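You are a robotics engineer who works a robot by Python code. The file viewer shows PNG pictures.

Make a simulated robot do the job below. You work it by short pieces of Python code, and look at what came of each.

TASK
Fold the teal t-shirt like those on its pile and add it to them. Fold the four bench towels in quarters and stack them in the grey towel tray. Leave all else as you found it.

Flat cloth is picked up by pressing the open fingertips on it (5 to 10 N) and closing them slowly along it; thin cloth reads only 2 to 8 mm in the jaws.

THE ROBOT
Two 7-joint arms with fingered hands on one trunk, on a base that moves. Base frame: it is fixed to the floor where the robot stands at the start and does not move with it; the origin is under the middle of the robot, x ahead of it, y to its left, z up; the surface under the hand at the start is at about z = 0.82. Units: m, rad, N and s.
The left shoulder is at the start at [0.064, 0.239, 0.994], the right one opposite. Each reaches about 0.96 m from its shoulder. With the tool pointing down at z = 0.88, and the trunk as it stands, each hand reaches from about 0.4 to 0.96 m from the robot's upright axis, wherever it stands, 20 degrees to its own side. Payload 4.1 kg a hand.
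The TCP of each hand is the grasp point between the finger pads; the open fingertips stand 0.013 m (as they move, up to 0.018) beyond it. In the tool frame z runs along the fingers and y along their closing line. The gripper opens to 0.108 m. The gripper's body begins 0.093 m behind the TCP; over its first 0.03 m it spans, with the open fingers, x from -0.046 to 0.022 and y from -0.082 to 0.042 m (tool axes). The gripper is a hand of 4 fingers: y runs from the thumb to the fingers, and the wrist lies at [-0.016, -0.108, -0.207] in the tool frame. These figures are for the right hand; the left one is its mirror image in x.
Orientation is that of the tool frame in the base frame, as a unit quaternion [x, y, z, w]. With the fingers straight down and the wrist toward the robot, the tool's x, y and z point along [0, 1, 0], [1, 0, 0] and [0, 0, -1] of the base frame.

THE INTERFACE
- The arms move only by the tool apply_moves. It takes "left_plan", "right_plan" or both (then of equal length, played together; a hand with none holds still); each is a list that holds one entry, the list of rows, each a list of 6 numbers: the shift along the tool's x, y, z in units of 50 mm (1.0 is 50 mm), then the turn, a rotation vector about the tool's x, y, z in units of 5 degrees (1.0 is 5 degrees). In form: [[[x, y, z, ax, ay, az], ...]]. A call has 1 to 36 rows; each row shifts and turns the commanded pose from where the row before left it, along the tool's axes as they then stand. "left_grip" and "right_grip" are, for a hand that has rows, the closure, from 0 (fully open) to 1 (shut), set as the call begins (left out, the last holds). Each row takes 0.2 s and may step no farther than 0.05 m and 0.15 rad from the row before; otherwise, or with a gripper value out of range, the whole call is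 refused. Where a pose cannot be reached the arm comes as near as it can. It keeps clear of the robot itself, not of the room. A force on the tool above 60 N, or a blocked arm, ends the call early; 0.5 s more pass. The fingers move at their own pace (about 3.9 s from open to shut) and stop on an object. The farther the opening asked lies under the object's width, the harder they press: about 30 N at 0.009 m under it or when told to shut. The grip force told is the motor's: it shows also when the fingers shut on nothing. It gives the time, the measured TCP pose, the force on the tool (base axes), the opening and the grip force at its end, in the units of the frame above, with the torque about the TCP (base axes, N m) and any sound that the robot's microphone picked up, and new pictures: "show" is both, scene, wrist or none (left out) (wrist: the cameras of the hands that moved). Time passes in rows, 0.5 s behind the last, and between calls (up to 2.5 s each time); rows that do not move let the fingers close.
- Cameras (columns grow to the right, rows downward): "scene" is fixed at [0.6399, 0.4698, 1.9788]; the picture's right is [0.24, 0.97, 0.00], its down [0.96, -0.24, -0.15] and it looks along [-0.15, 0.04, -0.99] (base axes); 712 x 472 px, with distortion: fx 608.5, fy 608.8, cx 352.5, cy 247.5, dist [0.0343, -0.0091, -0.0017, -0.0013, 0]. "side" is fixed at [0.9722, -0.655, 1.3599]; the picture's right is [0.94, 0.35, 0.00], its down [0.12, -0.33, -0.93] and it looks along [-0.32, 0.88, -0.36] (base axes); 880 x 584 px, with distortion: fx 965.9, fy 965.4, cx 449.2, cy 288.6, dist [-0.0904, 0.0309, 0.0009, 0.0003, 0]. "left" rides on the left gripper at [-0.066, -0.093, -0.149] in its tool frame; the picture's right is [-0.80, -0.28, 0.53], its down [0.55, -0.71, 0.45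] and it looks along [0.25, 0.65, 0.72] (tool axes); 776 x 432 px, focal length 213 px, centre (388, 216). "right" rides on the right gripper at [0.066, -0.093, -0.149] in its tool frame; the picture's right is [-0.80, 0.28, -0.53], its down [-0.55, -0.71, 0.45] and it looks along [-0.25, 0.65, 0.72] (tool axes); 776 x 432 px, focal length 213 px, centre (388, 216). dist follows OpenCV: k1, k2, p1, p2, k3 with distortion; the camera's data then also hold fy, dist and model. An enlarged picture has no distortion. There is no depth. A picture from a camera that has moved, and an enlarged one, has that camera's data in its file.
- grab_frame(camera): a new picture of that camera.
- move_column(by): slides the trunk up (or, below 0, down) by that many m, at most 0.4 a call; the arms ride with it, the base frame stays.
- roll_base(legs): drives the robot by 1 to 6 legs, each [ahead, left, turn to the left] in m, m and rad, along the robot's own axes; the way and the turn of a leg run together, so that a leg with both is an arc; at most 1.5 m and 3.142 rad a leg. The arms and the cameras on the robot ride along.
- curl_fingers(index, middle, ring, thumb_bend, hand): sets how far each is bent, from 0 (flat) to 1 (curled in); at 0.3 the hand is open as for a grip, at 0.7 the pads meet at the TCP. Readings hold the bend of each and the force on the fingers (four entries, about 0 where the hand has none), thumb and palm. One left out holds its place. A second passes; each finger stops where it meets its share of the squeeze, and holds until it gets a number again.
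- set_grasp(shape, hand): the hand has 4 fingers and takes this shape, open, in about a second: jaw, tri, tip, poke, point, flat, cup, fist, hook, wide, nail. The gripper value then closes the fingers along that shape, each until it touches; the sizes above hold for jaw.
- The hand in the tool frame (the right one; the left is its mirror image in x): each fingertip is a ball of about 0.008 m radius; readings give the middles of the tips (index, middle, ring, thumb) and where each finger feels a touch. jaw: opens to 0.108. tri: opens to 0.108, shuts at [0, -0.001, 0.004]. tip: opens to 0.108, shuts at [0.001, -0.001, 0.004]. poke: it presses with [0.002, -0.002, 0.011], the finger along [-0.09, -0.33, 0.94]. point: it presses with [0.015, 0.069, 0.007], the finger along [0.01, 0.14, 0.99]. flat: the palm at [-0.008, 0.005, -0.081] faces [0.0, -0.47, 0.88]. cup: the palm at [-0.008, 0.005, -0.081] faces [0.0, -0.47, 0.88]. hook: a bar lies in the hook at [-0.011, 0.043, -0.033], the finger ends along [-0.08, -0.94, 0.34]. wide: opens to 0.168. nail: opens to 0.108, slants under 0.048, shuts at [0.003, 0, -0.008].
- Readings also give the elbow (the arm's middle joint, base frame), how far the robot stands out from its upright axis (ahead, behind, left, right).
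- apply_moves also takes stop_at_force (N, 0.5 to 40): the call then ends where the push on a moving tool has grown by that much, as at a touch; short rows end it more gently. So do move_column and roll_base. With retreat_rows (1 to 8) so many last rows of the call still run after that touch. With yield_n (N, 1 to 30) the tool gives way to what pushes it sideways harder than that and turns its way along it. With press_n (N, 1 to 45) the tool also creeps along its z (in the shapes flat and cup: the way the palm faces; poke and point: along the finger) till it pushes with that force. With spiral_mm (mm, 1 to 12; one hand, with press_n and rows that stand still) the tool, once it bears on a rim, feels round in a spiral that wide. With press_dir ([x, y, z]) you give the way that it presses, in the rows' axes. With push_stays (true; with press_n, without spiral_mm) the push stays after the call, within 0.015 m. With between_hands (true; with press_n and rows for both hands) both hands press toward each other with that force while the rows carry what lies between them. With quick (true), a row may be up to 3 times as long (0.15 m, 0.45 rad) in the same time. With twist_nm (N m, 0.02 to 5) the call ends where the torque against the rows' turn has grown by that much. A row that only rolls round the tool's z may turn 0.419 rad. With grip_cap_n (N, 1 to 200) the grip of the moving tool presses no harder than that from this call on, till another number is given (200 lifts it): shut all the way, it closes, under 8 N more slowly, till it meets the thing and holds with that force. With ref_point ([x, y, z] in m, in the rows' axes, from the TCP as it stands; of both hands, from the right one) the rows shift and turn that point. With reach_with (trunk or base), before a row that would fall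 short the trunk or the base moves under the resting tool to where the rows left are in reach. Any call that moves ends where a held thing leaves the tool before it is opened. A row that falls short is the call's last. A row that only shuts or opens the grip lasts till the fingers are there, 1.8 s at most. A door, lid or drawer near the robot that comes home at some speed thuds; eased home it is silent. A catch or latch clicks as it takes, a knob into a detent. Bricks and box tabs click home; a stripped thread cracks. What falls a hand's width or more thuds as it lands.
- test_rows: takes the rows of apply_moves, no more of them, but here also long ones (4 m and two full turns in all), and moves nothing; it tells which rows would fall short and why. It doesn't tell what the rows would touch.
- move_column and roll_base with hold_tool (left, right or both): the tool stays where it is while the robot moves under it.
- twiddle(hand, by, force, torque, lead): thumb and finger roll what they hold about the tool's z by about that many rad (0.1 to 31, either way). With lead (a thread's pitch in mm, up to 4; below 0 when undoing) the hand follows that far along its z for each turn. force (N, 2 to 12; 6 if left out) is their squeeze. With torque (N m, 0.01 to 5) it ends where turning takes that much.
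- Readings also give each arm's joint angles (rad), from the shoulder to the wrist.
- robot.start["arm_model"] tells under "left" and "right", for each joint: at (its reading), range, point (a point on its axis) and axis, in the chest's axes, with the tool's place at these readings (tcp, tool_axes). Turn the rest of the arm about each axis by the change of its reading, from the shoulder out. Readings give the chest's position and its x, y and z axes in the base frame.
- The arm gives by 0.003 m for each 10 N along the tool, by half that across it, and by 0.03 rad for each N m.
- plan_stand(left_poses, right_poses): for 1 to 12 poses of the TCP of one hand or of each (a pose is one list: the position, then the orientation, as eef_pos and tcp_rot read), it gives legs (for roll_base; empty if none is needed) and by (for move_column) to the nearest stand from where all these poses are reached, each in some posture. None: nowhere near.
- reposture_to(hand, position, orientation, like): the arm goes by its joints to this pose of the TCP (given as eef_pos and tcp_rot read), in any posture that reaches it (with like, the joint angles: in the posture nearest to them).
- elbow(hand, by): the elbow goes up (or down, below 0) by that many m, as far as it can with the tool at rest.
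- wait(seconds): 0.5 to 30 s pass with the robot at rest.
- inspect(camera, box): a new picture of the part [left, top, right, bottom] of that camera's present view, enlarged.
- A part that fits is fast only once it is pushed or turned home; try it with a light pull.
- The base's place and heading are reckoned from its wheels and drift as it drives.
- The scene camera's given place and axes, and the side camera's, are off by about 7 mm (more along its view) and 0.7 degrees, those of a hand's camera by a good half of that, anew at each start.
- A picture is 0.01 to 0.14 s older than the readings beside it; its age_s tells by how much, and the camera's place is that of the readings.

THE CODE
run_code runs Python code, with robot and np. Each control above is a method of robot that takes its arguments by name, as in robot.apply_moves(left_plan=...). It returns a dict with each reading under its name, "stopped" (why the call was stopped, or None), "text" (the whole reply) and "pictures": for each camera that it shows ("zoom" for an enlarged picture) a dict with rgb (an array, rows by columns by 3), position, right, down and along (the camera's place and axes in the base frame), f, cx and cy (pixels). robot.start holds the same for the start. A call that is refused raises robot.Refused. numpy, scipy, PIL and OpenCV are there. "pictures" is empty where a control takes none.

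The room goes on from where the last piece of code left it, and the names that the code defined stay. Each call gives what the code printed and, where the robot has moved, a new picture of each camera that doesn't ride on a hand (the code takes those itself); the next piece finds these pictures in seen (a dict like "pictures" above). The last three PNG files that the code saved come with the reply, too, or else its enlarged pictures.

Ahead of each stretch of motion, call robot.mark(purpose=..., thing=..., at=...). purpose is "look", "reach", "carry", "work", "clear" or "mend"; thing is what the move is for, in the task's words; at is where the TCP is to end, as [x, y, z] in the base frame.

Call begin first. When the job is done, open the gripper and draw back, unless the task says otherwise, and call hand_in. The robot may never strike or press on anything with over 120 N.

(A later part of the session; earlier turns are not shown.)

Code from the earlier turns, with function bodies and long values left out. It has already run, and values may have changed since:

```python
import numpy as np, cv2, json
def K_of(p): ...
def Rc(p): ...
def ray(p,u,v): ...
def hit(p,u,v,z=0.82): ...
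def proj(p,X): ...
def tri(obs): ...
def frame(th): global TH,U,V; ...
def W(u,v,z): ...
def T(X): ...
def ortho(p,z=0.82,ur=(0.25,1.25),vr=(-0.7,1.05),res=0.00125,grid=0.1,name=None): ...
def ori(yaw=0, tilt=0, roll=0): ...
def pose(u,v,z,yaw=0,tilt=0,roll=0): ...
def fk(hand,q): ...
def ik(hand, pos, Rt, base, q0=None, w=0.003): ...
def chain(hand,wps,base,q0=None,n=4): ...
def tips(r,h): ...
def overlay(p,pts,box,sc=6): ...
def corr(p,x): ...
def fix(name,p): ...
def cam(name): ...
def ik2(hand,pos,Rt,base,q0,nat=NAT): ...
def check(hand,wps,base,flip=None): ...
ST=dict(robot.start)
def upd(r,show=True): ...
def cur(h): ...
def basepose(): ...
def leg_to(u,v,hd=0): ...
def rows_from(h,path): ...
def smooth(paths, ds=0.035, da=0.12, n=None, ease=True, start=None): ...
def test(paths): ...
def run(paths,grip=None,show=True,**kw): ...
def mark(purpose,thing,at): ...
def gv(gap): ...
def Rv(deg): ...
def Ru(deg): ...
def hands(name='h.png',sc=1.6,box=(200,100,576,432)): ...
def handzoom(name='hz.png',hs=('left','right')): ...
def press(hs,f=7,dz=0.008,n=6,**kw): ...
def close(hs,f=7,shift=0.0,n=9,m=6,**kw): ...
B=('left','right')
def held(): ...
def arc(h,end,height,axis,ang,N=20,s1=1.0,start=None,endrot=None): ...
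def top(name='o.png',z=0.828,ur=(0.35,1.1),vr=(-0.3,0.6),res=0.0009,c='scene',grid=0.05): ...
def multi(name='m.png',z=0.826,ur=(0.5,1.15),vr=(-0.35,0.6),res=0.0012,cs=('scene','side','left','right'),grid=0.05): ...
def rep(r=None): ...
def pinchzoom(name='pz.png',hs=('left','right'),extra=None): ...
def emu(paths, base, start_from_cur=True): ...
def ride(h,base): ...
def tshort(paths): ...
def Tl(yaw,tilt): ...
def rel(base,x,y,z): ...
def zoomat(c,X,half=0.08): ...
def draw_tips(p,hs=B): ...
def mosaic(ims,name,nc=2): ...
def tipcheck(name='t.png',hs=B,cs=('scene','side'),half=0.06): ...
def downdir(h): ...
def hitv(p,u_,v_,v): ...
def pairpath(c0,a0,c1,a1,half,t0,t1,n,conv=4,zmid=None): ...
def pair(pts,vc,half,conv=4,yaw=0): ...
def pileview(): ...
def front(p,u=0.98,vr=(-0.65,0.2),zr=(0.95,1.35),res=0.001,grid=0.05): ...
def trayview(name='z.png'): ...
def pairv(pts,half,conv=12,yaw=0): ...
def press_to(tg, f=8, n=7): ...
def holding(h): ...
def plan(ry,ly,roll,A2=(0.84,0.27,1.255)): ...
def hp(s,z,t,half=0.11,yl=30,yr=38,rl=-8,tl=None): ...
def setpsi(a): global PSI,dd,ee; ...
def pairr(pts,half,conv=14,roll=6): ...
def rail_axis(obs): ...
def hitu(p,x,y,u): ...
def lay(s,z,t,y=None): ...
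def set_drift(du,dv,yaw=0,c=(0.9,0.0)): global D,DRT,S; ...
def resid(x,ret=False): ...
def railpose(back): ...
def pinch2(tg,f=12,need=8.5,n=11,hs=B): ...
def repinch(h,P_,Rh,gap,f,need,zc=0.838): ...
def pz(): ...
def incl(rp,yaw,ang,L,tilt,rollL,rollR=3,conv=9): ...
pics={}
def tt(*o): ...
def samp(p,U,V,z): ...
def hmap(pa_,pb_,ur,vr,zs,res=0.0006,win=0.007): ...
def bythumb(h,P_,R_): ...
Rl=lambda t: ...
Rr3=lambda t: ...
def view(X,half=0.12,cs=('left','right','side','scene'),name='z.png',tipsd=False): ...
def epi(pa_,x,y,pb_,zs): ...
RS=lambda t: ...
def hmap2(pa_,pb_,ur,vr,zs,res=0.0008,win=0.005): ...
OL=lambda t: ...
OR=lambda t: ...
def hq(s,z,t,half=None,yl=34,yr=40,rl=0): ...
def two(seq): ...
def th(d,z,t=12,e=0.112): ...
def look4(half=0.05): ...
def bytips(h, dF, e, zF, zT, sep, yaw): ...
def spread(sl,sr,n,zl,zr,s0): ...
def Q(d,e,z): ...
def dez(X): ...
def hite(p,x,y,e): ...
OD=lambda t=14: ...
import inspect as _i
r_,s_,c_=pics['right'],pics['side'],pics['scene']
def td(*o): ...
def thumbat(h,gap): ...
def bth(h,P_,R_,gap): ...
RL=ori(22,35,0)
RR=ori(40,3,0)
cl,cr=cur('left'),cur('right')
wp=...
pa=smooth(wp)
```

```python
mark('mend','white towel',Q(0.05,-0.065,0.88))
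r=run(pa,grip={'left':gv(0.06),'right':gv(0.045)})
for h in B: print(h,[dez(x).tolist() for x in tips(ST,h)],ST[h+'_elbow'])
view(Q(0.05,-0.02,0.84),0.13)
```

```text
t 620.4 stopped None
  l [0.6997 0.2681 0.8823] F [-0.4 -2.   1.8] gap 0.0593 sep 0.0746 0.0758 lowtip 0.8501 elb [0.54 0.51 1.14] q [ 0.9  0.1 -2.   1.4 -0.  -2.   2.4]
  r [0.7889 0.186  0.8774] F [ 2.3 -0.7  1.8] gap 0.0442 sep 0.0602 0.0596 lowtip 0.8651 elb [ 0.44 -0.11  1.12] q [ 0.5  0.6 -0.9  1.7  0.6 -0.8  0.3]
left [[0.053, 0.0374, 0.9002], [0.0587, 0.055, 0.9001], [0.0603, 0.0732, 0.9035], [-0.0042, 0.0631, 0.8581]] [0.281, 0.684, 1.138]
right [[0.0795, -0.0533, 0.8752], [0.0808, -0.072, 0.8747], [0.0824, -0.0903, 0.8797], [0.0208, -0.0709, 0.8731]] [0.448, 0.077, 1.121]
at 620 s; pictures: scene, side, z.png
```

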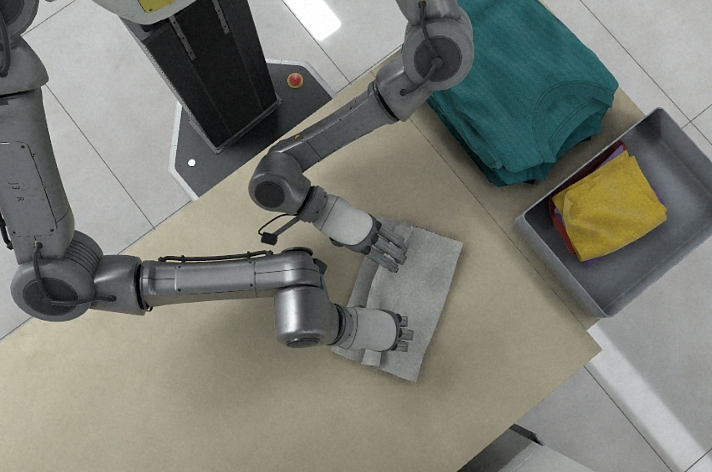

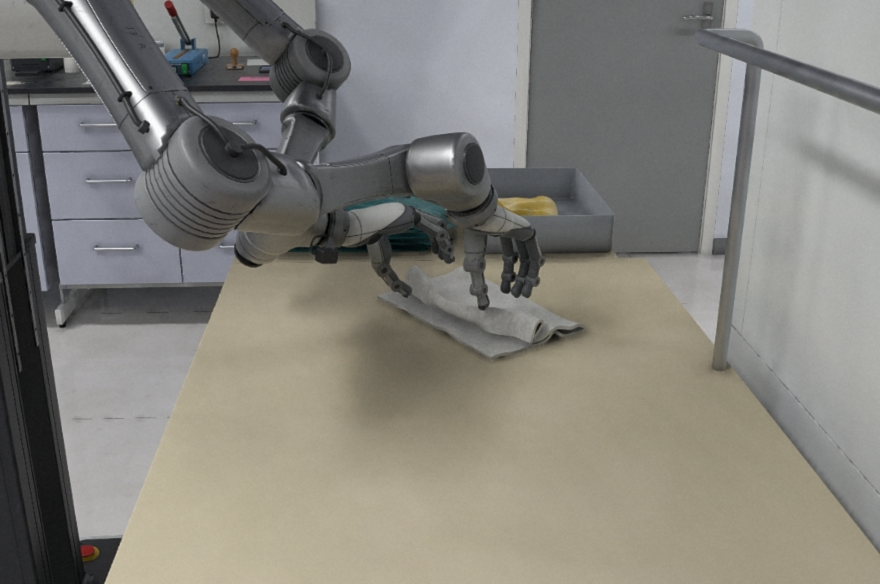

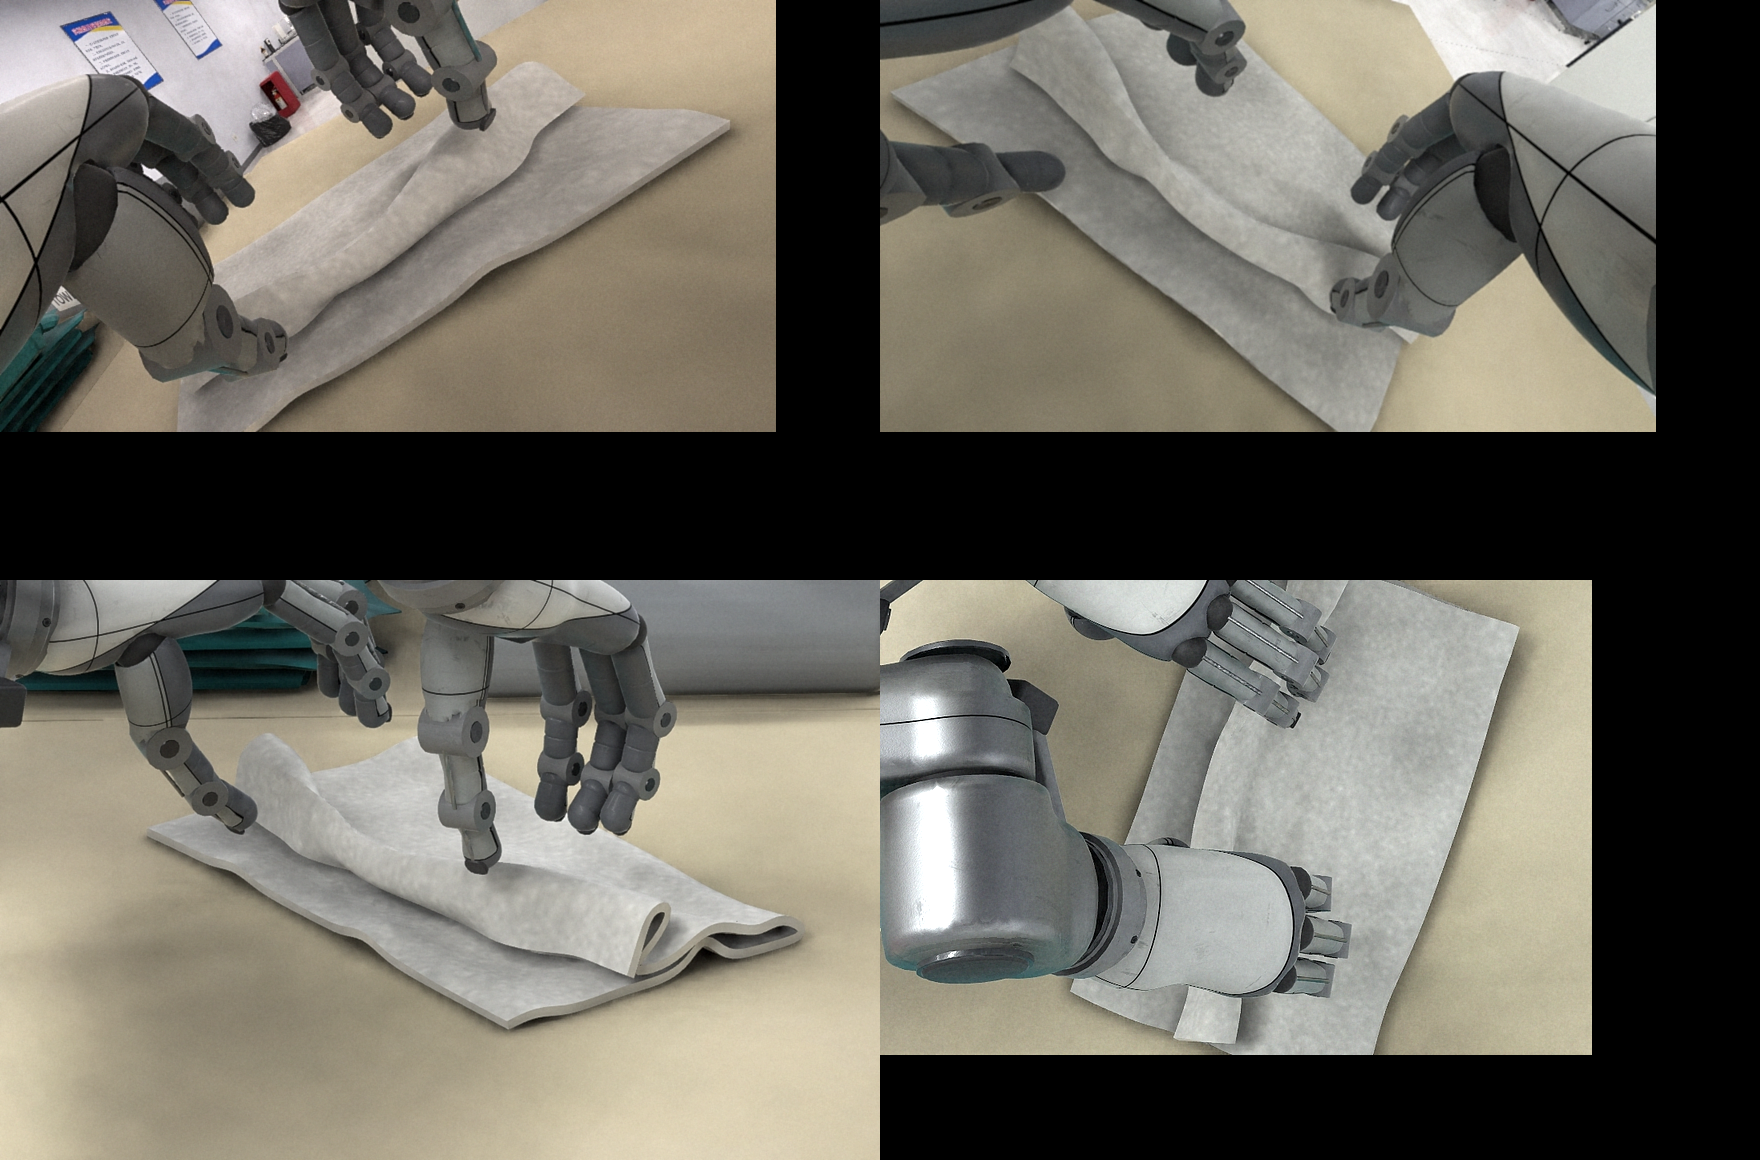

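```python
view(Q(0.04,0.0,0.835),0.075)
```

```text
at 620 s; pictures: z.png
```

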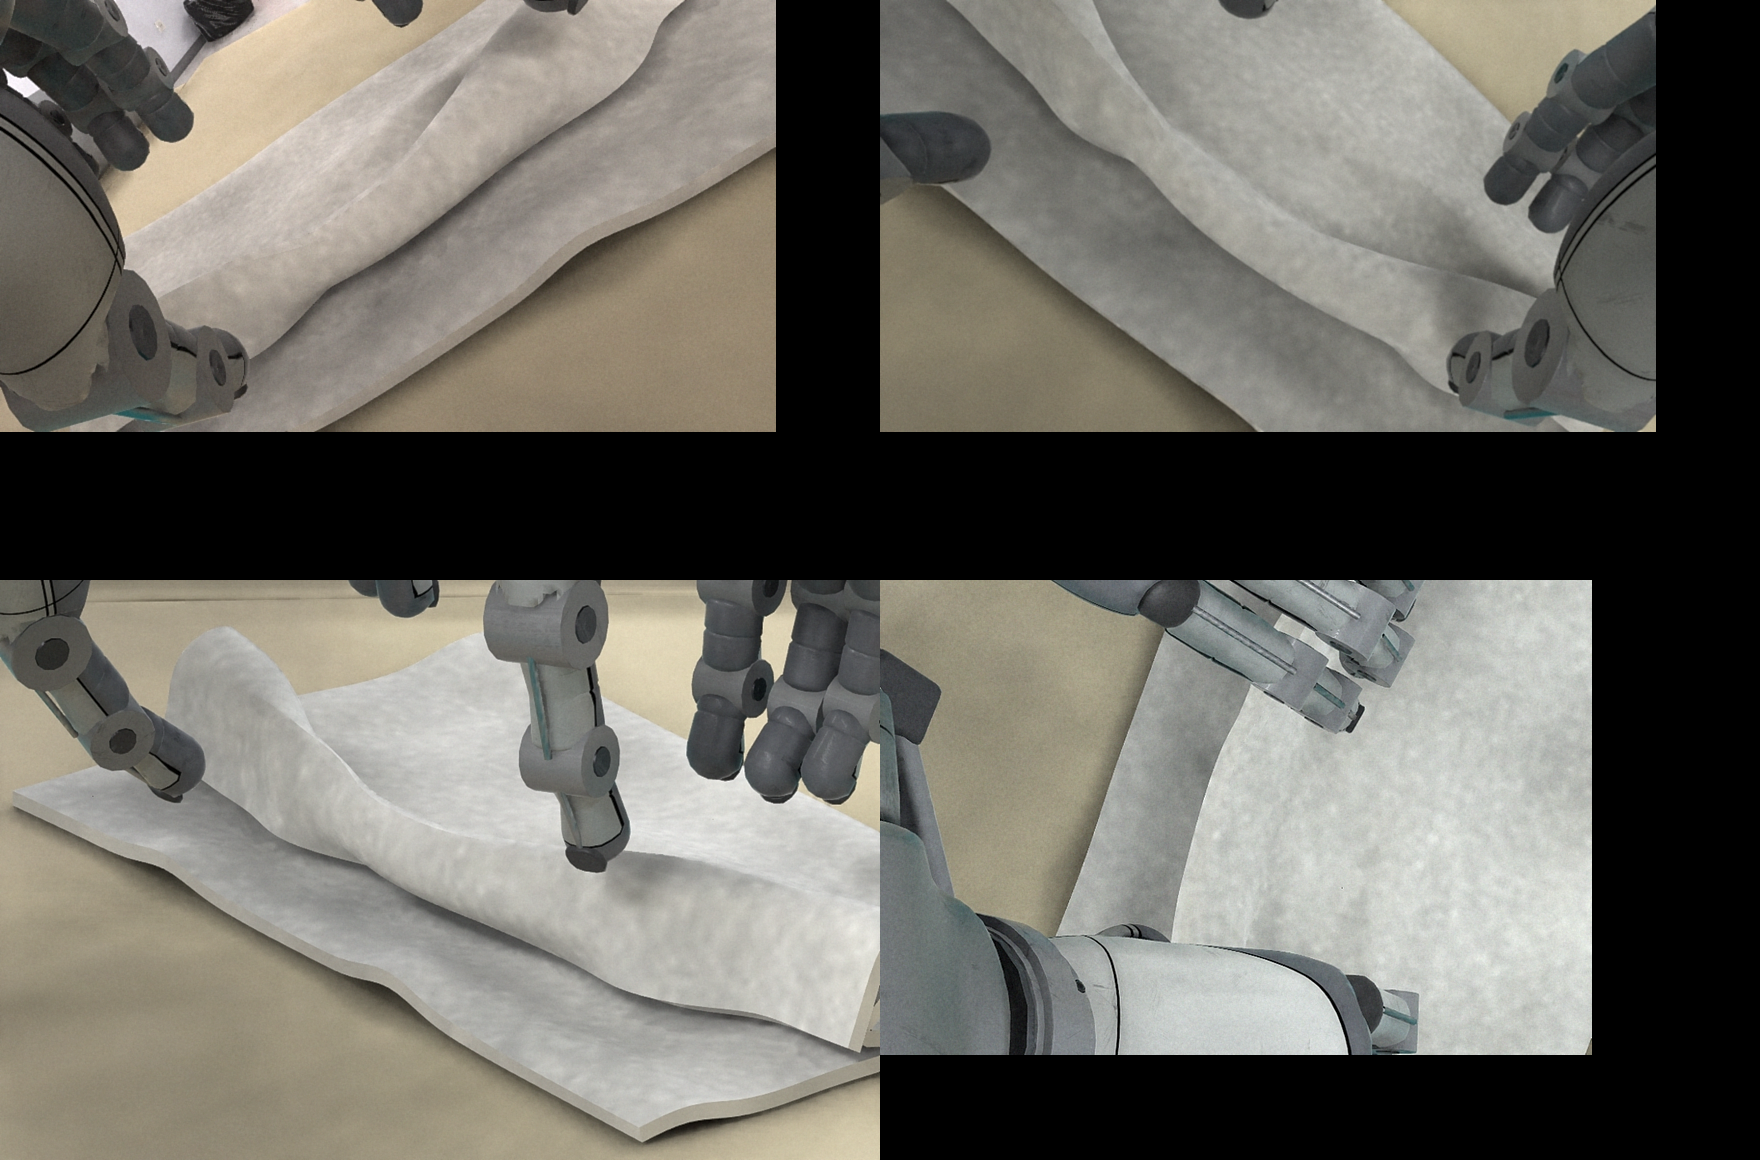

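```python
l_,r_,s_,c_=pics['left'],pics['right'],pics['side'],pics['scene']
td((l_,328,289),(r_,253,162),(s_,362,284),(c_,352,148))
td((l_,328,289),(r_,253,162))
td((l_,328,289),(s_,362,284))
td((l_,580,238),(s_,385,390))
# hem samples in left cam -> right cam / scene
for x,y in [(270,345),(400,243),(470,190),(540,138),(610,90)]:
    o=np.array(l_['position']);rr=ray(l_,x,y)
    print((x,y))
    for z in (0.828,0.833,0.838,0.843):
        X=o+rr*(z-o[2])/rr[2]; print('  ',dez(X).tolist(), np.round(proj(r_,X)[0]+[880,0]).tolist(),np.round(proj(c_,X)[0]+[880,580]).tolist(),np.round(proj(s_,X)[0]+[0,580]).tolist())
```

```text
[0.0322 0.0318 0.8317] [0.0022 0.0098 0.006  0.0039]
[0.0253 0.0343 0.8399] [0.0052 0.0052]
[0.038  0.0299 0.8287] [0. 0.]
[-0.0059 -0.0294  0.8287] [0.0011 0.0011]
(270, 345)
   [0.0337, 0.0552, 0.828] [1099.0, 135.0] [1264.0, 652.0] [288.0, 842.0]
   [0.0265, 0.054, 0.833] [1084.0, 144.0] [1242.0, 648.0] [271.0, 833.0]
   [0.0193, 0.0529, 0.838] [1068.0, 154.0] [1220.0, 644.0] [253.0, 823.0]
   [0.0122, 0.0517, 0.843] [1051.0, 165.0] [1198.0, 639.0] [235.0, 812.0]
(400, 243)
   [0.0357, 0.0027, 0.828] [1249.0, 232.0] [1228.0, 812.0] [423.0, 899.0]
   [0.0285, 0.0036, 0.833] [1236.0, 241.0] [1207.0, 802.0] [400.0, 887.0]
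   [0.0212, 0.0045, 0.838] [1221.0, 250.0] [1186.0, 792.0] [377.0, 874.0]
   [0.014, 0.0054, 0.843] [1205.0, 261.0] [1165.0, 782.0] [354.0, 862.0]
(470, 190)
   [0.036, -0.0251, 0.828] [1320.0, 280.0] [1206.0, 897.0] [495.0, 931.0]
   [0.0288, -0.023, 0.833] [1308.0, 289.0] [1186.0, 884.0] [469.0, 917.0]
   [0.0215, -0.021, 0.838] [1294.0, 299.0] [1166.0, 871.0] [443.0, 904.0]
   [0.0142, -0.019, 0.843] [1278.0, 309.0] [1146.0, 857.0] [417.0, 890.0]
(540, 138)
   [0.0359, -0.0523, 0.828] [1386.0, 327.0] [1184.0, 981.0] [567.0, 963.0]
   [0.0286, -0.0492, 0.833] [1374.0, 335.0] [1164.0, 965.0] [538.0, 948.0]
   [0.0214, -0.0461, 0.838] [1361.0, 345.0] [1145.0, 948.0] [509.0, 933.0]
   [0.0141, -0.043, 0.843] [1346.0, 355.0] [1125.0, 931.0] [479.0, 918.0]
(610, 90)
   [0.0342, -0.0778, 0.828] [1443.0, 372.0] [1157.0, 1058.0] [630.0, 996.0]
   [0.027, -0.0736, 0.833] [1431.0, 381.0] [1139.0, 1039.0] [599.0, 980.0]
   [0.0198, -0.0695, 0.838] [1419.0, 390.0] [1120.0, 1019.0] [567.0, 963.0]
   [0.0126, -0.0654, 0.843] [1404.0, 401.0] [1101.0, 1000.0] [535.0, 947.0]
at 620 s; pictures: none, as the robot has not moved
```

```python
mark('mend','white towel',Q(0.05,-0.068,0.843))
pa=smooth({'right':[(Q(0.053,-0.068,0.86),RR),(Q(0.053,-0.068,0.843),RR)]},n=3,ease=False)
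r=run(pa,show=False)
r=run({'right':[(Q(0.052,-0.068,0.843),RR)]*8},grip={'right':1.0})
print(holding('right'))
if holding('right'):
    pa=smooth({'right':[(Q(0.05,-0.068,0.878),ori(40,-4,0))],'left':[bth('left',Q(0.005,0.04,0.838),RL,0.06)]},n=4)
    if tshort(pa): r=run(pa)
view(Q(0.05,0.0,0.85),0.11)
```

```text
t 623.7 stopped None
  l [0.6999 0.2674 0.8822] F [-0.4 -2.1  1.8] gap 0.0593 sep 0.0746 0.0758 lowtip 0.8500 elb [0.54 0.51 1.14] q [ 0.9  0.1 -2.   1.4 -0.  -2.   2.4]
  r [0.7923 0.185  0.8431] F [1.1 1.2 2.3] gap 0.0 sep 0.0193 0.0196 lowtip 0.8293 elb [ 0.44 -0.1   1.11] q [ 0.5  0.6 -1.   1.6  0.6 -0.7  0.3]
True
4 every row is in reach
t 625.3 stopped None
  l [0.72   0.2547 0.8628] F [ 0.3 -1.8  2.8] gap 0.0593 sep 0.0746 0.0758 lowtip 0.8309 elb [0.53 0.49 1.13] q [ 0.9  0.  -2.   1.3 -0.  -1.9  2.4]
  r [0.79   0.1826 0.878 ] F [0.7 1.3 0. ] gap 0.0 sep 0.0151 0.0139 lowtip 0.8649 elb [ 0.46 -0.11  1.13] q [ 0.6  0.6 -1.   1.7  0.6 -0.9  0.3]
at 625 s; pictures: scene, side, z.png
```

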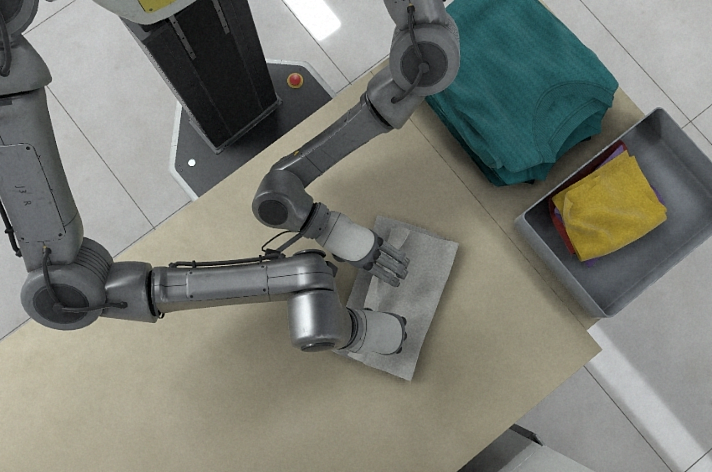

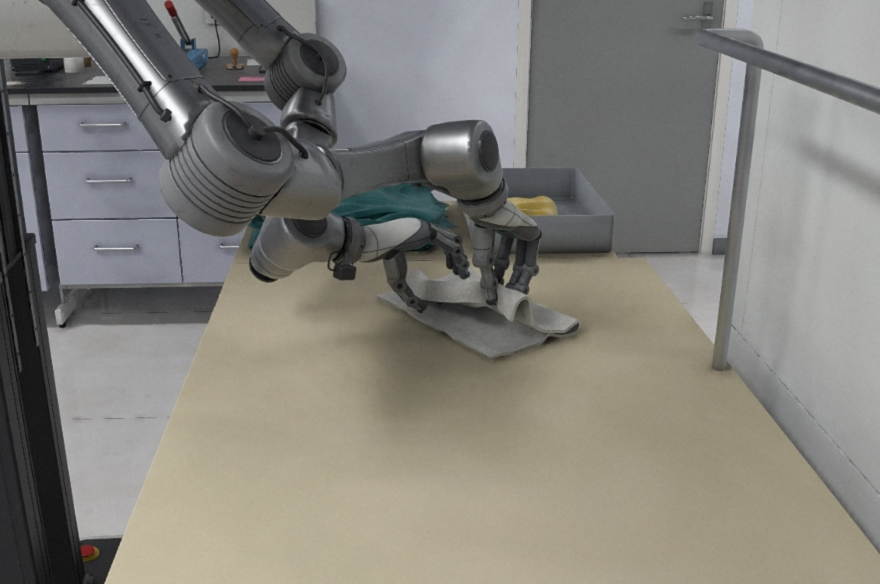

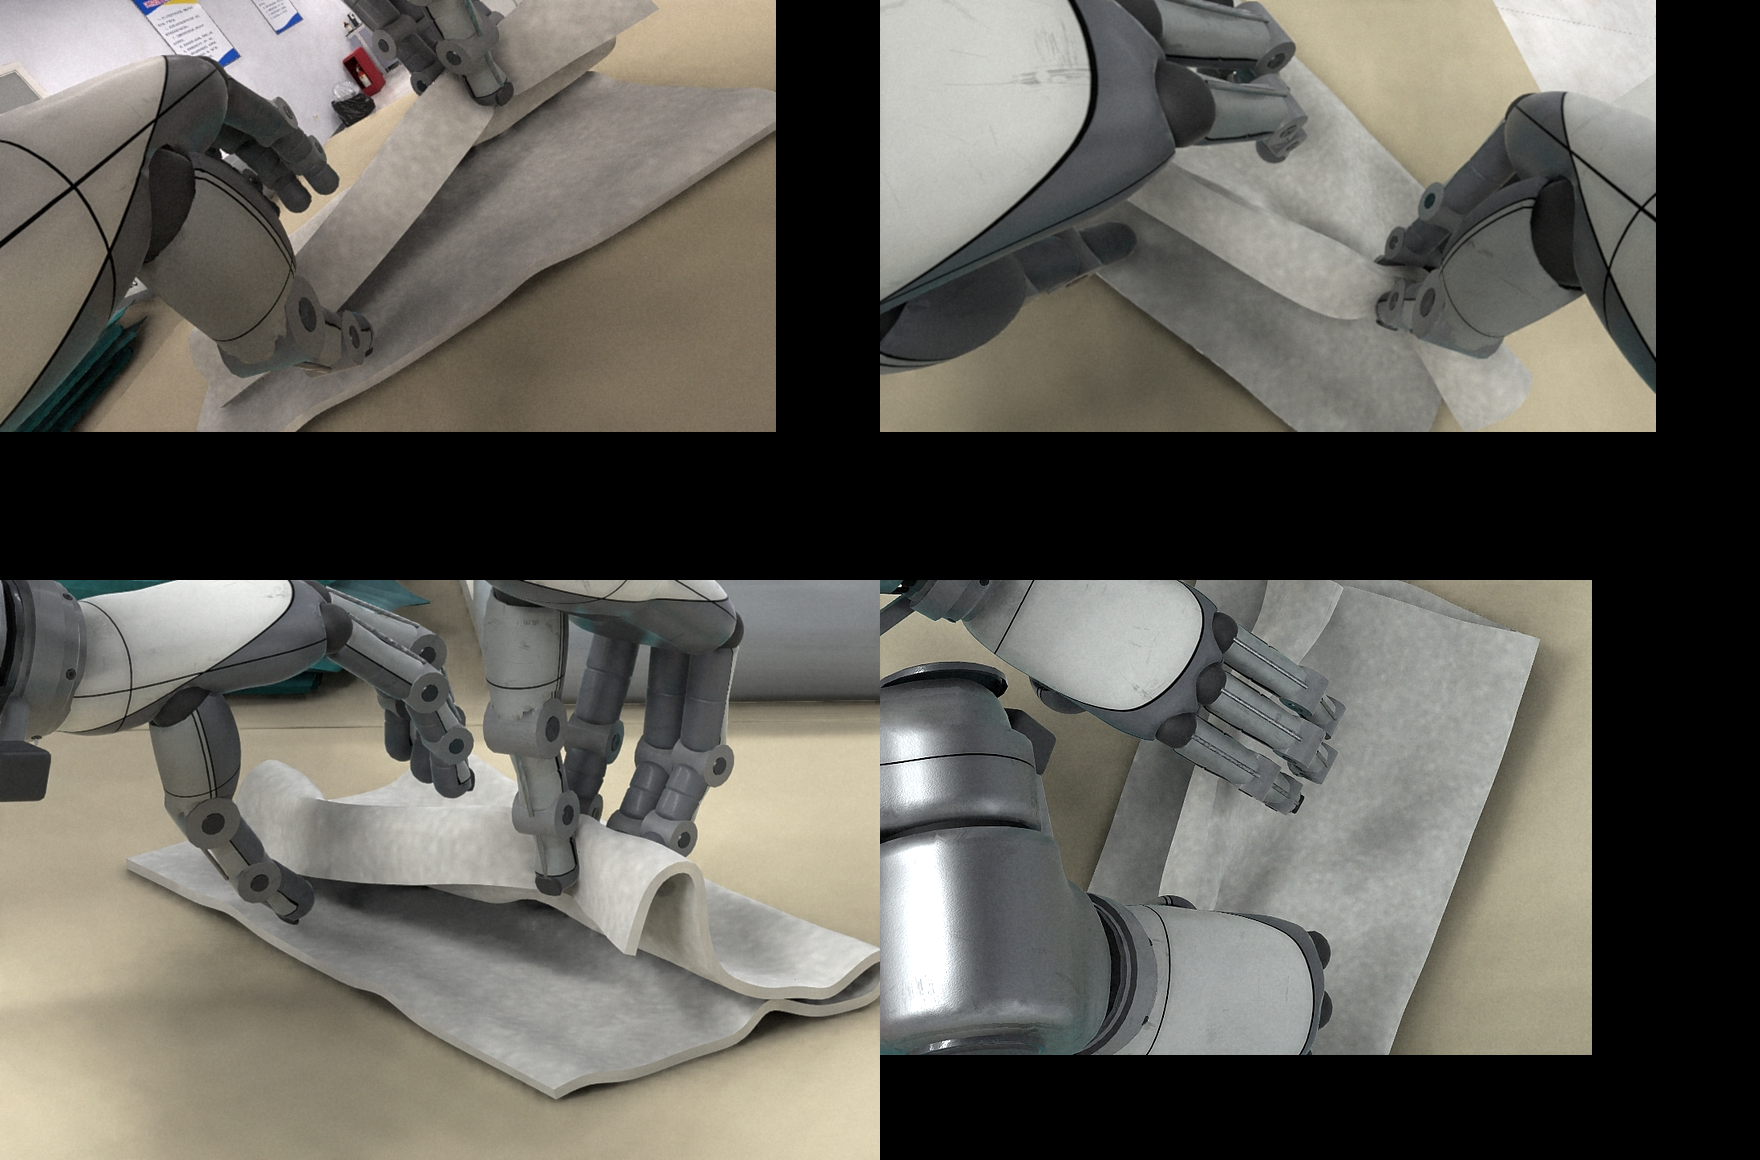

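```python
l_,r_,s_,c_=pics['left'],pics['right'],pics['side'],pics['scene']
def curve(pa_,pts,pb_,poly,zs=np.arange(0.822,0.93,0.0005)):
    poly=np.array(poly,float)
    for x,y in pts:
        o=np.array(pa_['position']);rr=ray(pa_,x,y);best=None
        for z in zs:
            X=o+rr*(z-o[2])/rr[2];q=proj(pb_,X)[0]
            a=poly[:-1];b=poly[1:];t=np.clip(((q-a)*(b-a)).sum(1)/((b-a)**2).sum(1),0,1);dist=np.linalg.norm(a+t[:,None]*(b-a)-q,axis=1).min()
            if best is None or dist<best[0]: best=(dist,X)
        print((x,y),dez(best[1]).tolist(),round(best[0],1))
scp=np.array([(1262,622),(1230,690),(1192,765),(1172,830),(1160,880),(1160,897)])-[880,580]
curve(l_,[(342,303),(380,260),(420,215),(470,150)],c_,scp)
curve(s_,[(305,298),(360,304),(430,305),(500,305)],c_,scp)
curve(r_,[(1130-880,203),(1200-880,245),(1270-880,292),(1330-880,318)],c_,scp)
print([dez(x).tolist() for x in tips(ST,'left')])
td((s_,635,375),(l_,657,8),(r_,1466-880,430))
```

```text
(342, 303) [0.0279, 0.0407, 0.8405] 0.2
(380, 260) [0.0229, 0.0146, 0.849] 0.9
(420, 215) [0.0223, -0.0108, 0.855] 0.3
(470, 150) [0.0246, -0.0444, 0.864] 0.8
(305, 298) [0.0317, 0.0595, 0.834] 0.4
(360, 304) [0.0238, 0.0172, 0.8465] 0.9
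(430, 305) [0.0229, -0.0238, 0.859] 0.4
(500, 305) [0.0328, -0.0512, 0.865] 22.6
(250, 203) [0.0272, 0.0537, 0.822] 5.8
(320, 245) [0.0234, 0.0149, 0.8405] 0.1
(390, 292) [0.0226, -0.0225, 0.844] 0.1
(450, 318) [0.0217, -0.049, 0.863] 12.4
[[0.0624, 0.0151, 0.8805], [0.068, 0.0328, 0.8803], [0.0694, 0.051, 0.8836], [0.0046, 0.0403, 0.8389]]
[ 0.0171 -0.1334  0.8667] [0.0033 0.0011 0.0041]
at 625 s; pictures: none, as the robot has not moved
```

```python
mark('mend','white towel',Q(0.07,0.045,0.875))
RL=ori(24,40,0);RRh=ori(40,-4,0)
pr=Q(0.05,-0.068,0.905)
wp={'right':[(pr,RRh)]*4,
    'left':[bth('left',Q(0.008,0.034,0.835),ori(23,37,0),0.06),bth('left',Q(0.028,0.034,0.8345),RL,0.06),bth('left',Q(0.048,0.036,0.837),RL,0.06),bth('left',Q(0.052,0.045,0.855),RL,0.06)]}
pa=smooth(wp,ds=0.015)
if tshort(pa): r=run(pa)
print([dez(x).tolist() for x in tips(ST,'left')])
view(Q(0.05,0.03,0.855),0.11)
```

```text
8 every row is in reach
t 627.5 stopped None
  l [0.7547 0.2858 0.8815] F [ 1.1 -1.9  2.8] gap 0.0593 sep 0.0746 0.0758 lowtip 0.8469 elb [0.54 0.51 1.14] q [ 0.9  0.1 -2.   1.3 -0.1 -1.9  2.4]
  r [0.7907 0.1842 0.9046] F [-0.7 -0.6 -2.6] gap 0.0 sep 0.0151 0.0139 lowtip 0.8914 elb [ 0.47 -0.11  1.14] q [ 0.6  0.6 -1.   1.7  0.7 -1.   0.3]
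[[0.1073, 0.0223, 0.9021], [0.1124, 0.0402, 0.9019], [0.113, 0.0585, 0.9049], [0.0527, 0.0447, 0.8549]]
at 627 s; pictures: scene, side, z.png
```

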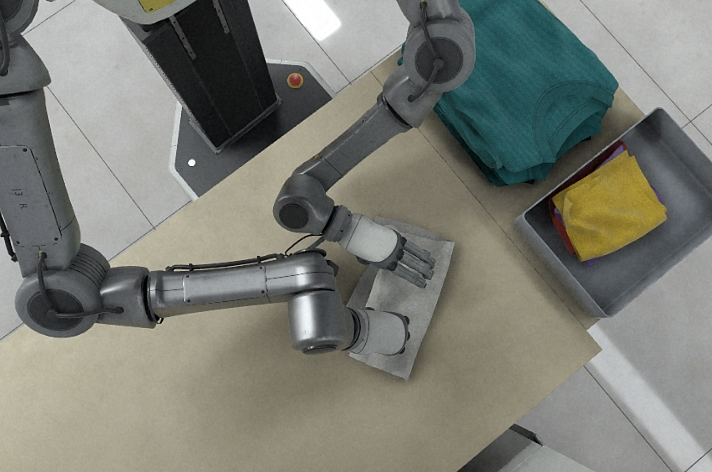

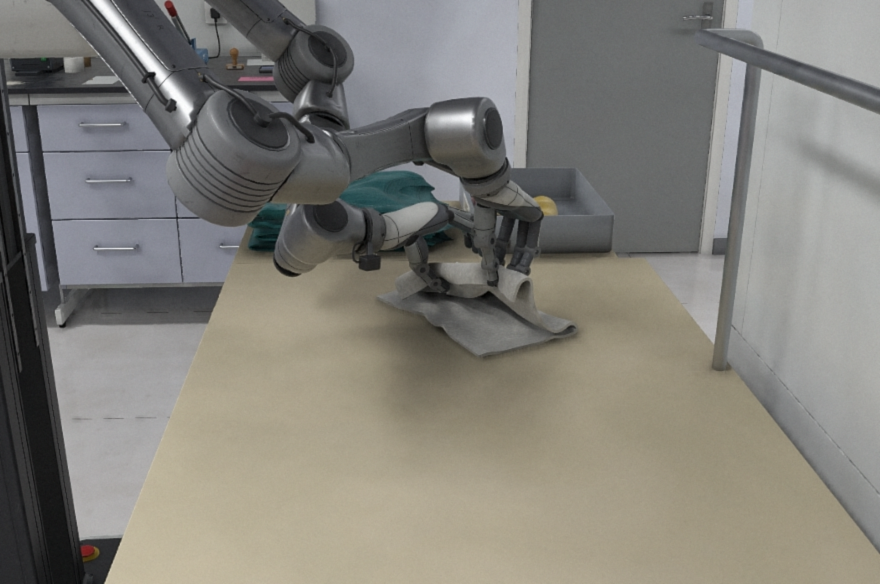

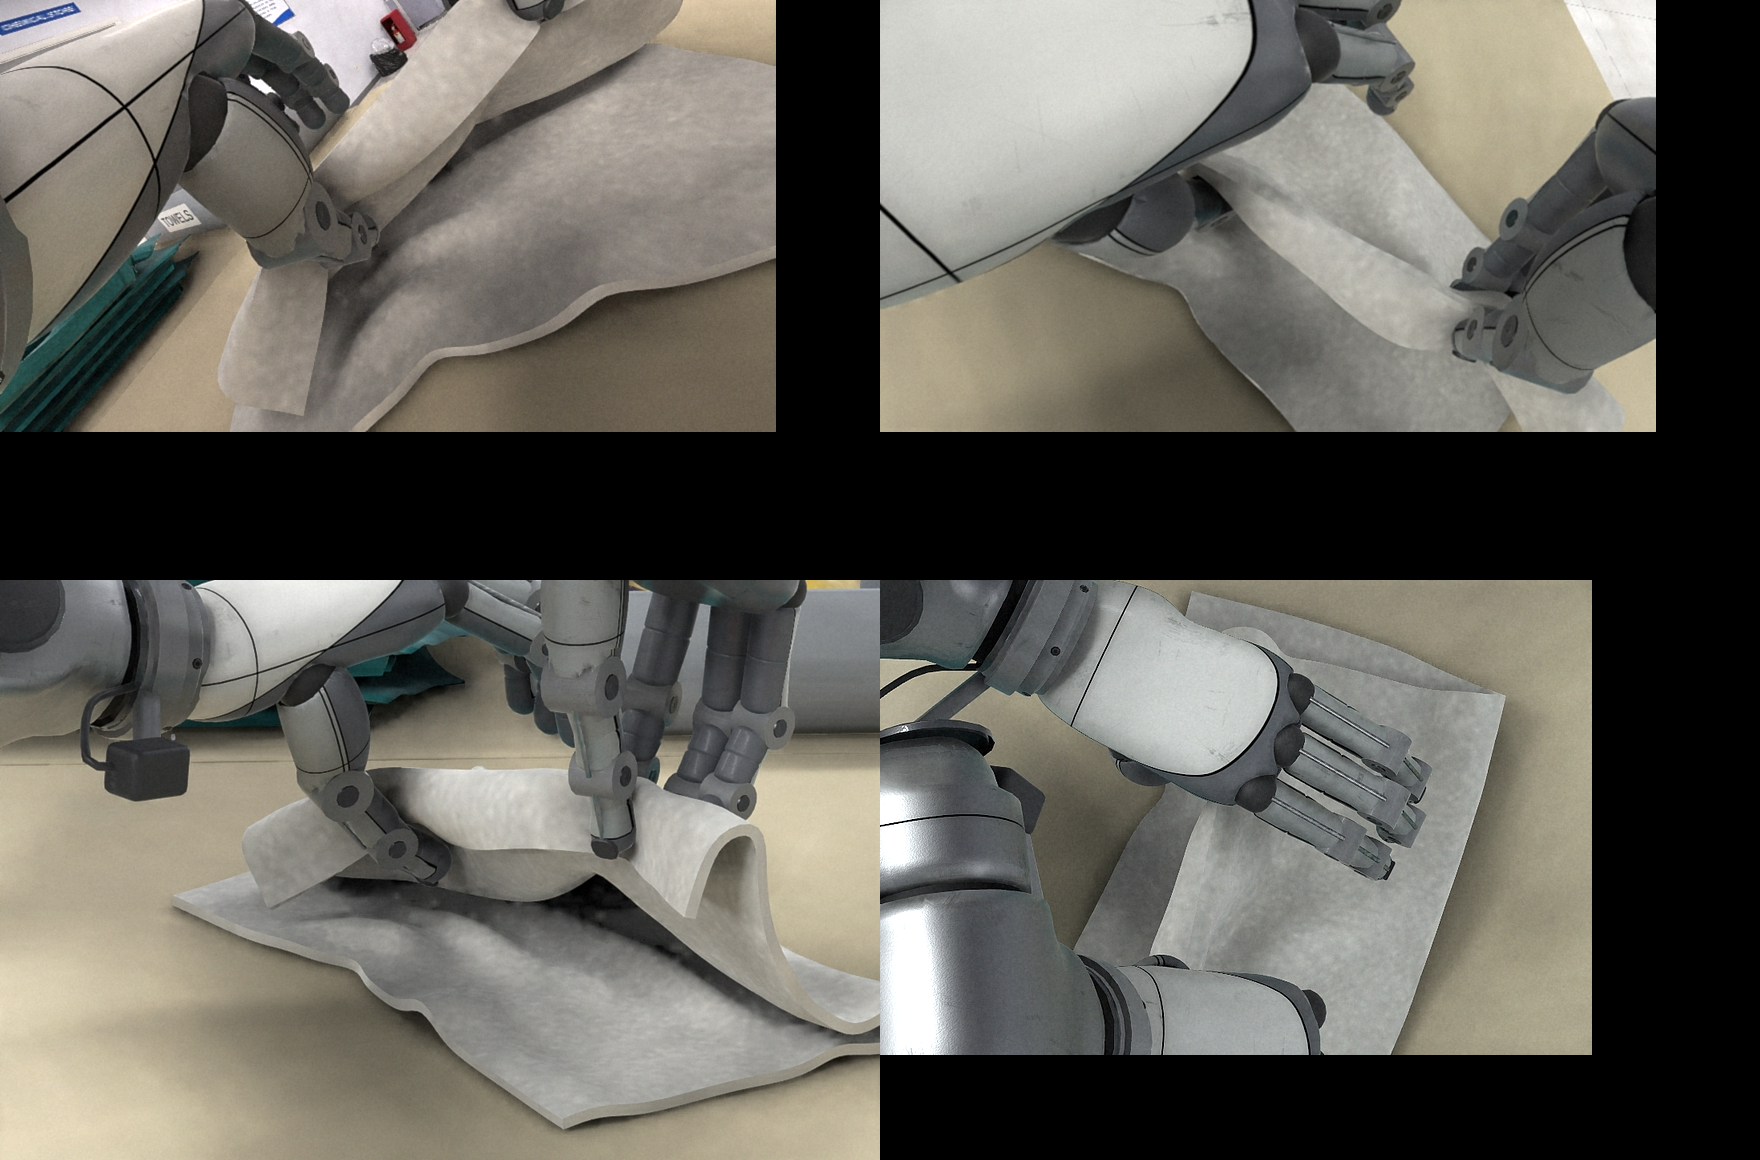

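```python
l_,r_,s_,c_=pics['left'],pics['right'],pics['side'],pics['scene']
td((l_,305,415),(s_,272,328))
td((l_,218,375),(s_,243,255))
td((s_,173,314),(c_,1191-880,592-580))
print(hite(s_,565,540,-0.15),[dez(o) for o in [np.array(s_['position'])+ray(s_,563,537)*(0.825-s_['position'][2])/ray(s_,563,537)[2]]])
print(hite(s_,690,337,-0.133),hite(s_,740,246,-0.133))
print([dez(x).tolist() for x in tips(ST,'right')])
```

```text
[0.0185 0.0958 0.8273] [0.0012 0.0012]
[0.0332 0.1288 0.8474] [0.0024 0.0024]
[0.0006 0.1335 0.8267] [0.0006 0.0006]
[-0.0511 -0.15    0.8451] [array([-0.0201, -0.1161,  0.825 ])]
[ 0.0208 -0.133   0.8942] [ 0.0433 -0.133   0.9221]
[[0.0525, -0.057, 0.9001], [0.0533, -0.0779, 0.8994], [0.0546, -0.0948, 0.903], [0.0387, -0.0689, 0.9029]]
at 627 s; pictures: none, as the robot has not moved
```

```python
mark('mend','white towel',Q(0.07,0.095,0.905))
RL=ori(27,38,0)
wp={'left':[bth('left',Q(0.05,0.065,0.872),ori(25,39,0),0.06),bth('left',Q(0.047,0.098,0.884),RL,0.06)]}
pa=smooth(wp,ds=0.015)
if tshort(pa): r=run(pa,grip={'left':gv(0.04)})
print([dez(x).tolist() for x in tips(ST,'left')])
view(Q(0.05,0.07,0.875),0.11)
```

```text
6 every row is in reach
t 629.2 stopped None
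  l [0.7196 0.3278 0.9094] F [ 0.4 -1.7  3. ] gap 0.0408 sep 0.0556 0.0554 lowtip 0.8816 elb [0.52 0.56 1.12] q [ 0.8  0.2 -1.8  1.5 -0.2 -2.   2.2]
  r [0.7909 0.1842 0.9045] F [ 0.1 -0.4 -2.2] gap 0.0 sep 0.0151 0.0139 lowtip 0.8913 elb [ 0.47 -0.11  1.14] q [ 0.6  0.6 -1.   1.7  0.7 -1.   0.3]
[[0.0968, 0.0791, 0.9236], [0.0996, 0.0981, 0.9229], [0.0992, 0.1158, 0.9272], [0.0546, 0.0956, 0.8896]]
at 629 s; pictures: scene, side, z.png
```

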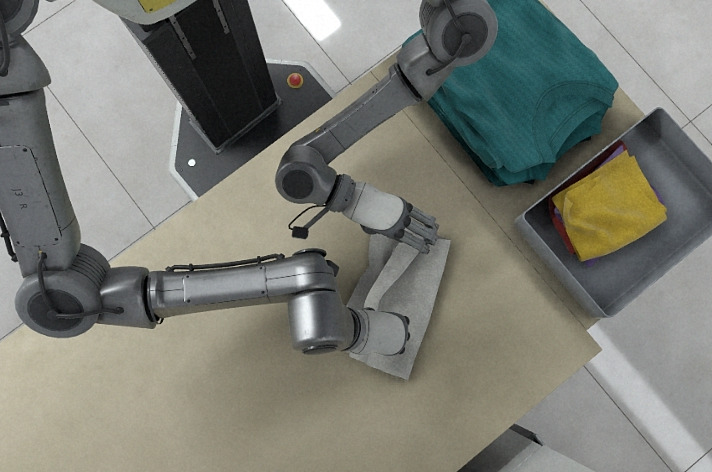

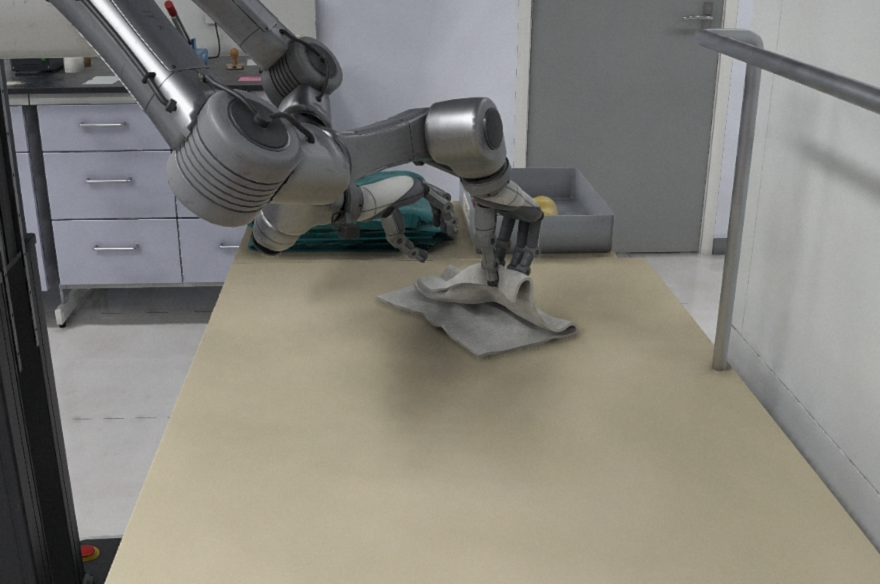

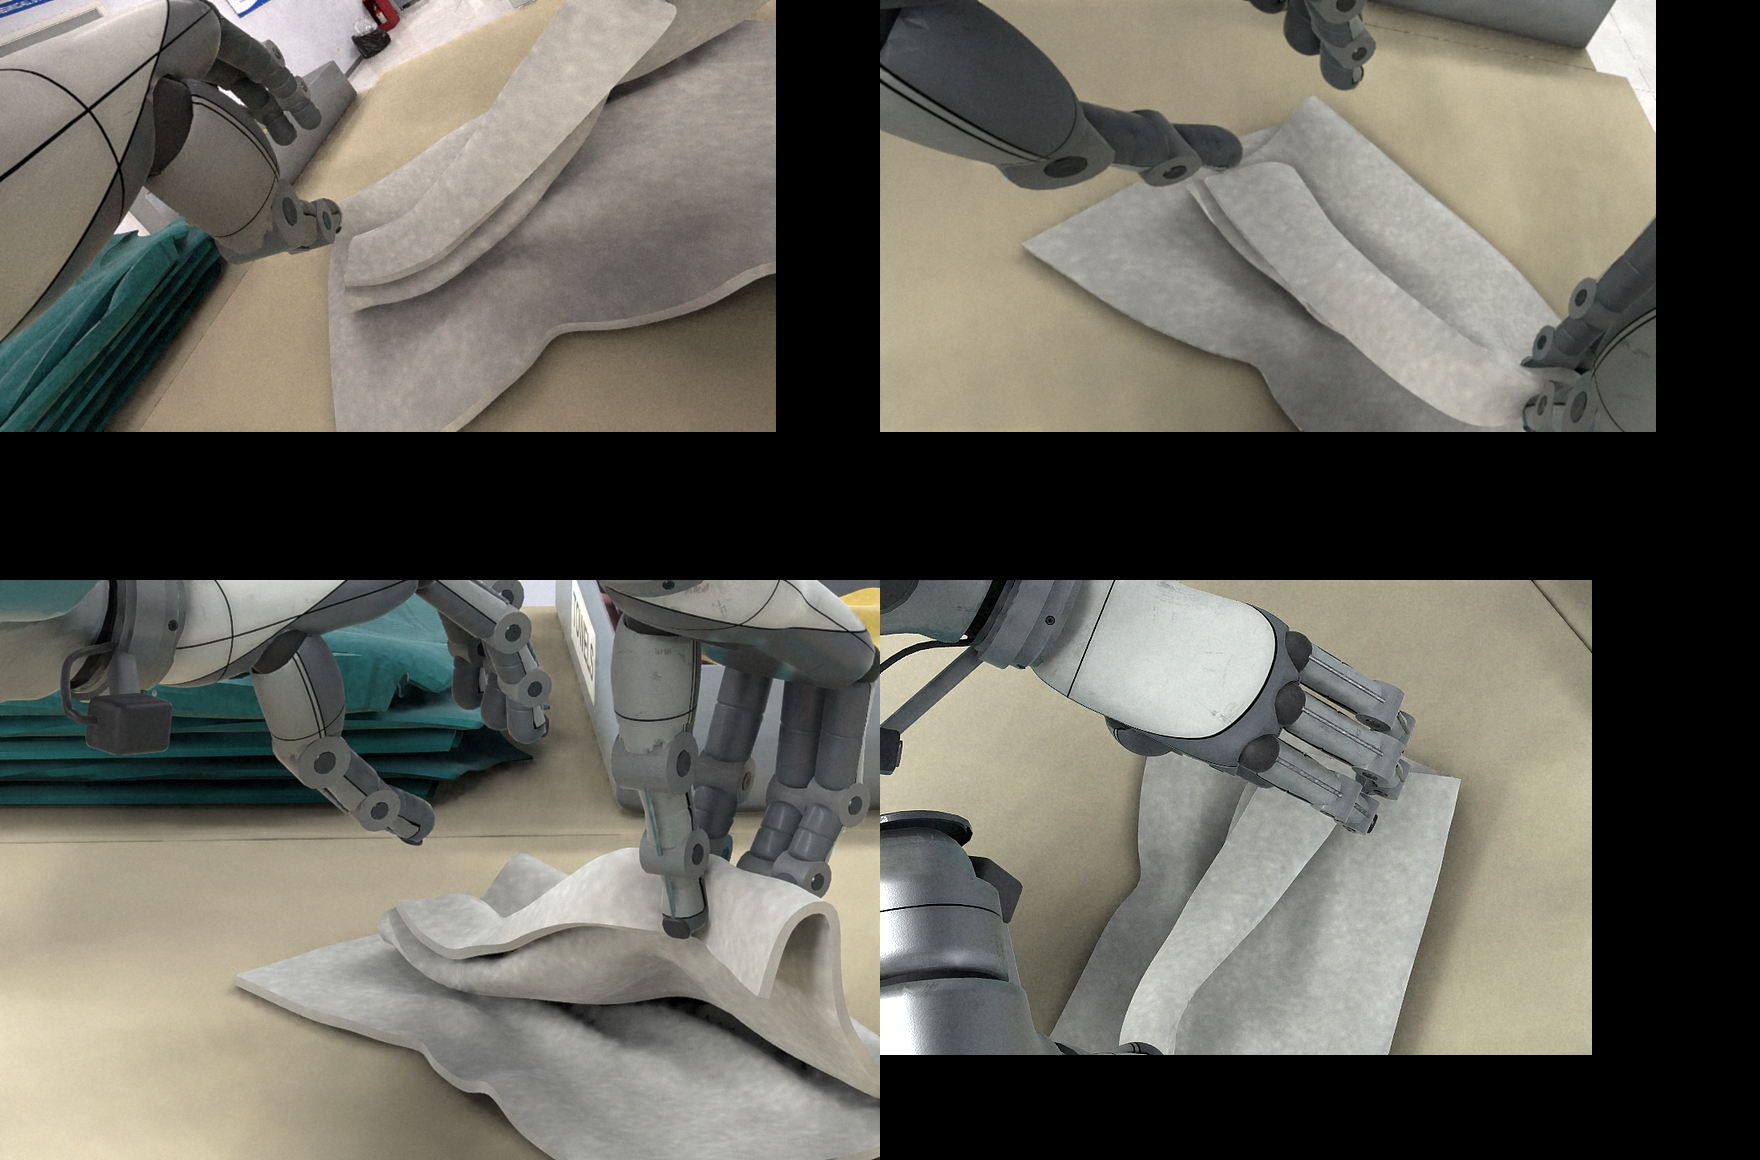

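```python
l_,r_,s_,c_=pics['left'],pics['right'],pics['side'],pics['scene']
scp=np.array([(1258,785),(1243,825),(1215,862),(1180,910),(1150,957),(1128,1000),(1119,1030),(1121,1047)])-[880,580]
print('hem left/scene');curve(l_,[(400,277),(450,248),(510,190),(570,130),(620,80),(660,35)],c_,scp)
print('hem side/scene');curve(s_,[(440,370),(490,366),(530,358),(570,345),(620,346),(660,351)],c_,scp)
lp=np.array([(345,287),(400,277),(450,248),(510,190),(570,130),(620,80),(660,35),(677,10)])
print('hem side/left');curve(s_,[(440,370),(490,366),(530,358),(570,345),(620,346),(660,351)],l_,lp)
rp=np.array([(1340,823),(1300,875),(1255,935),(1215,975),(1190,1000),(1175,1045)])-[880,580]
print('ridge');curve(l_,[(420,205),(470,140),(520,60)],c_,rp)
lv=np.array([(352,308),(430,292),(490,250),(550,185),(600,112)])
print('valley');curve(s_,[(440,400),(500,418),(570,424),(640,417)],l_,lv)
view(Q(0.04,-0.01,0.88),0.06)
```

```text
hem left/scene
(400, 277) [0.0554, 0.0849, 0.84] 0.5
(450, 248) [0.0476, 0.0555, 0.846] 0.1
(510, 190) [0.0349, 0.0209, 0.8655] 0.3
(570, 130) [0.0268, -0.0074, 0.88] 0.3
(620, 80) [0.0235, -0.0285, 0.8885] 0.7
(660, 35) [0.0252, -0.0476, 0.8935] 1.8
hem side/scene
(440, 370) [0.0545, 0.0755, 0.841] 0.4
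(490, 366) [0.0363, 0.0249, 0.862] 0.1
(530, 358) [0.027, -0.0078, 0.877] 0.4
(570, 345) [0.023, -0.0337, 0.8905] 0.1
(620, 346) [0.0307, -0.0514, 0.8935] 14.9
(660, 351) [0.0411, -0.061, 0.892] 46.7
hem side/left
(440, 370) [0.0832, 0.1097, 0.824] 0.1
(490, 366) [0.0388, 0.0279, 0.8605] 0.4
(530, 358) [0.0323, -0.0018, 0.874] 0.5
(570, 345) [0.023, -0.0337, 0.8905] 0.5
(620, 346) [0.027, -0.0553, 0.8955] 0.2
(660, 351) [0.0364, -0.0658, 0.8945] 9.1
ridge
(420, 205) [0.0867, 0.0568, 0.846] 0.2
(470, 140) [0.0698, 0.0162, 0.873] 0.3
(520, 60) [0.052, -0.0162, 0.902] 0.7
valley
(440, 400) [0.0457, 0.0649, 0.834] 0.2
(500, 418) [0.0481, 0.0325, 0.836] 0.4
(570, 424) [0.0536, -0.0007, 0.8425] 0.7
(640, 417) [0.0586, -0.033, 0.854] 0.5
at 629 s; pictures: z.png
```

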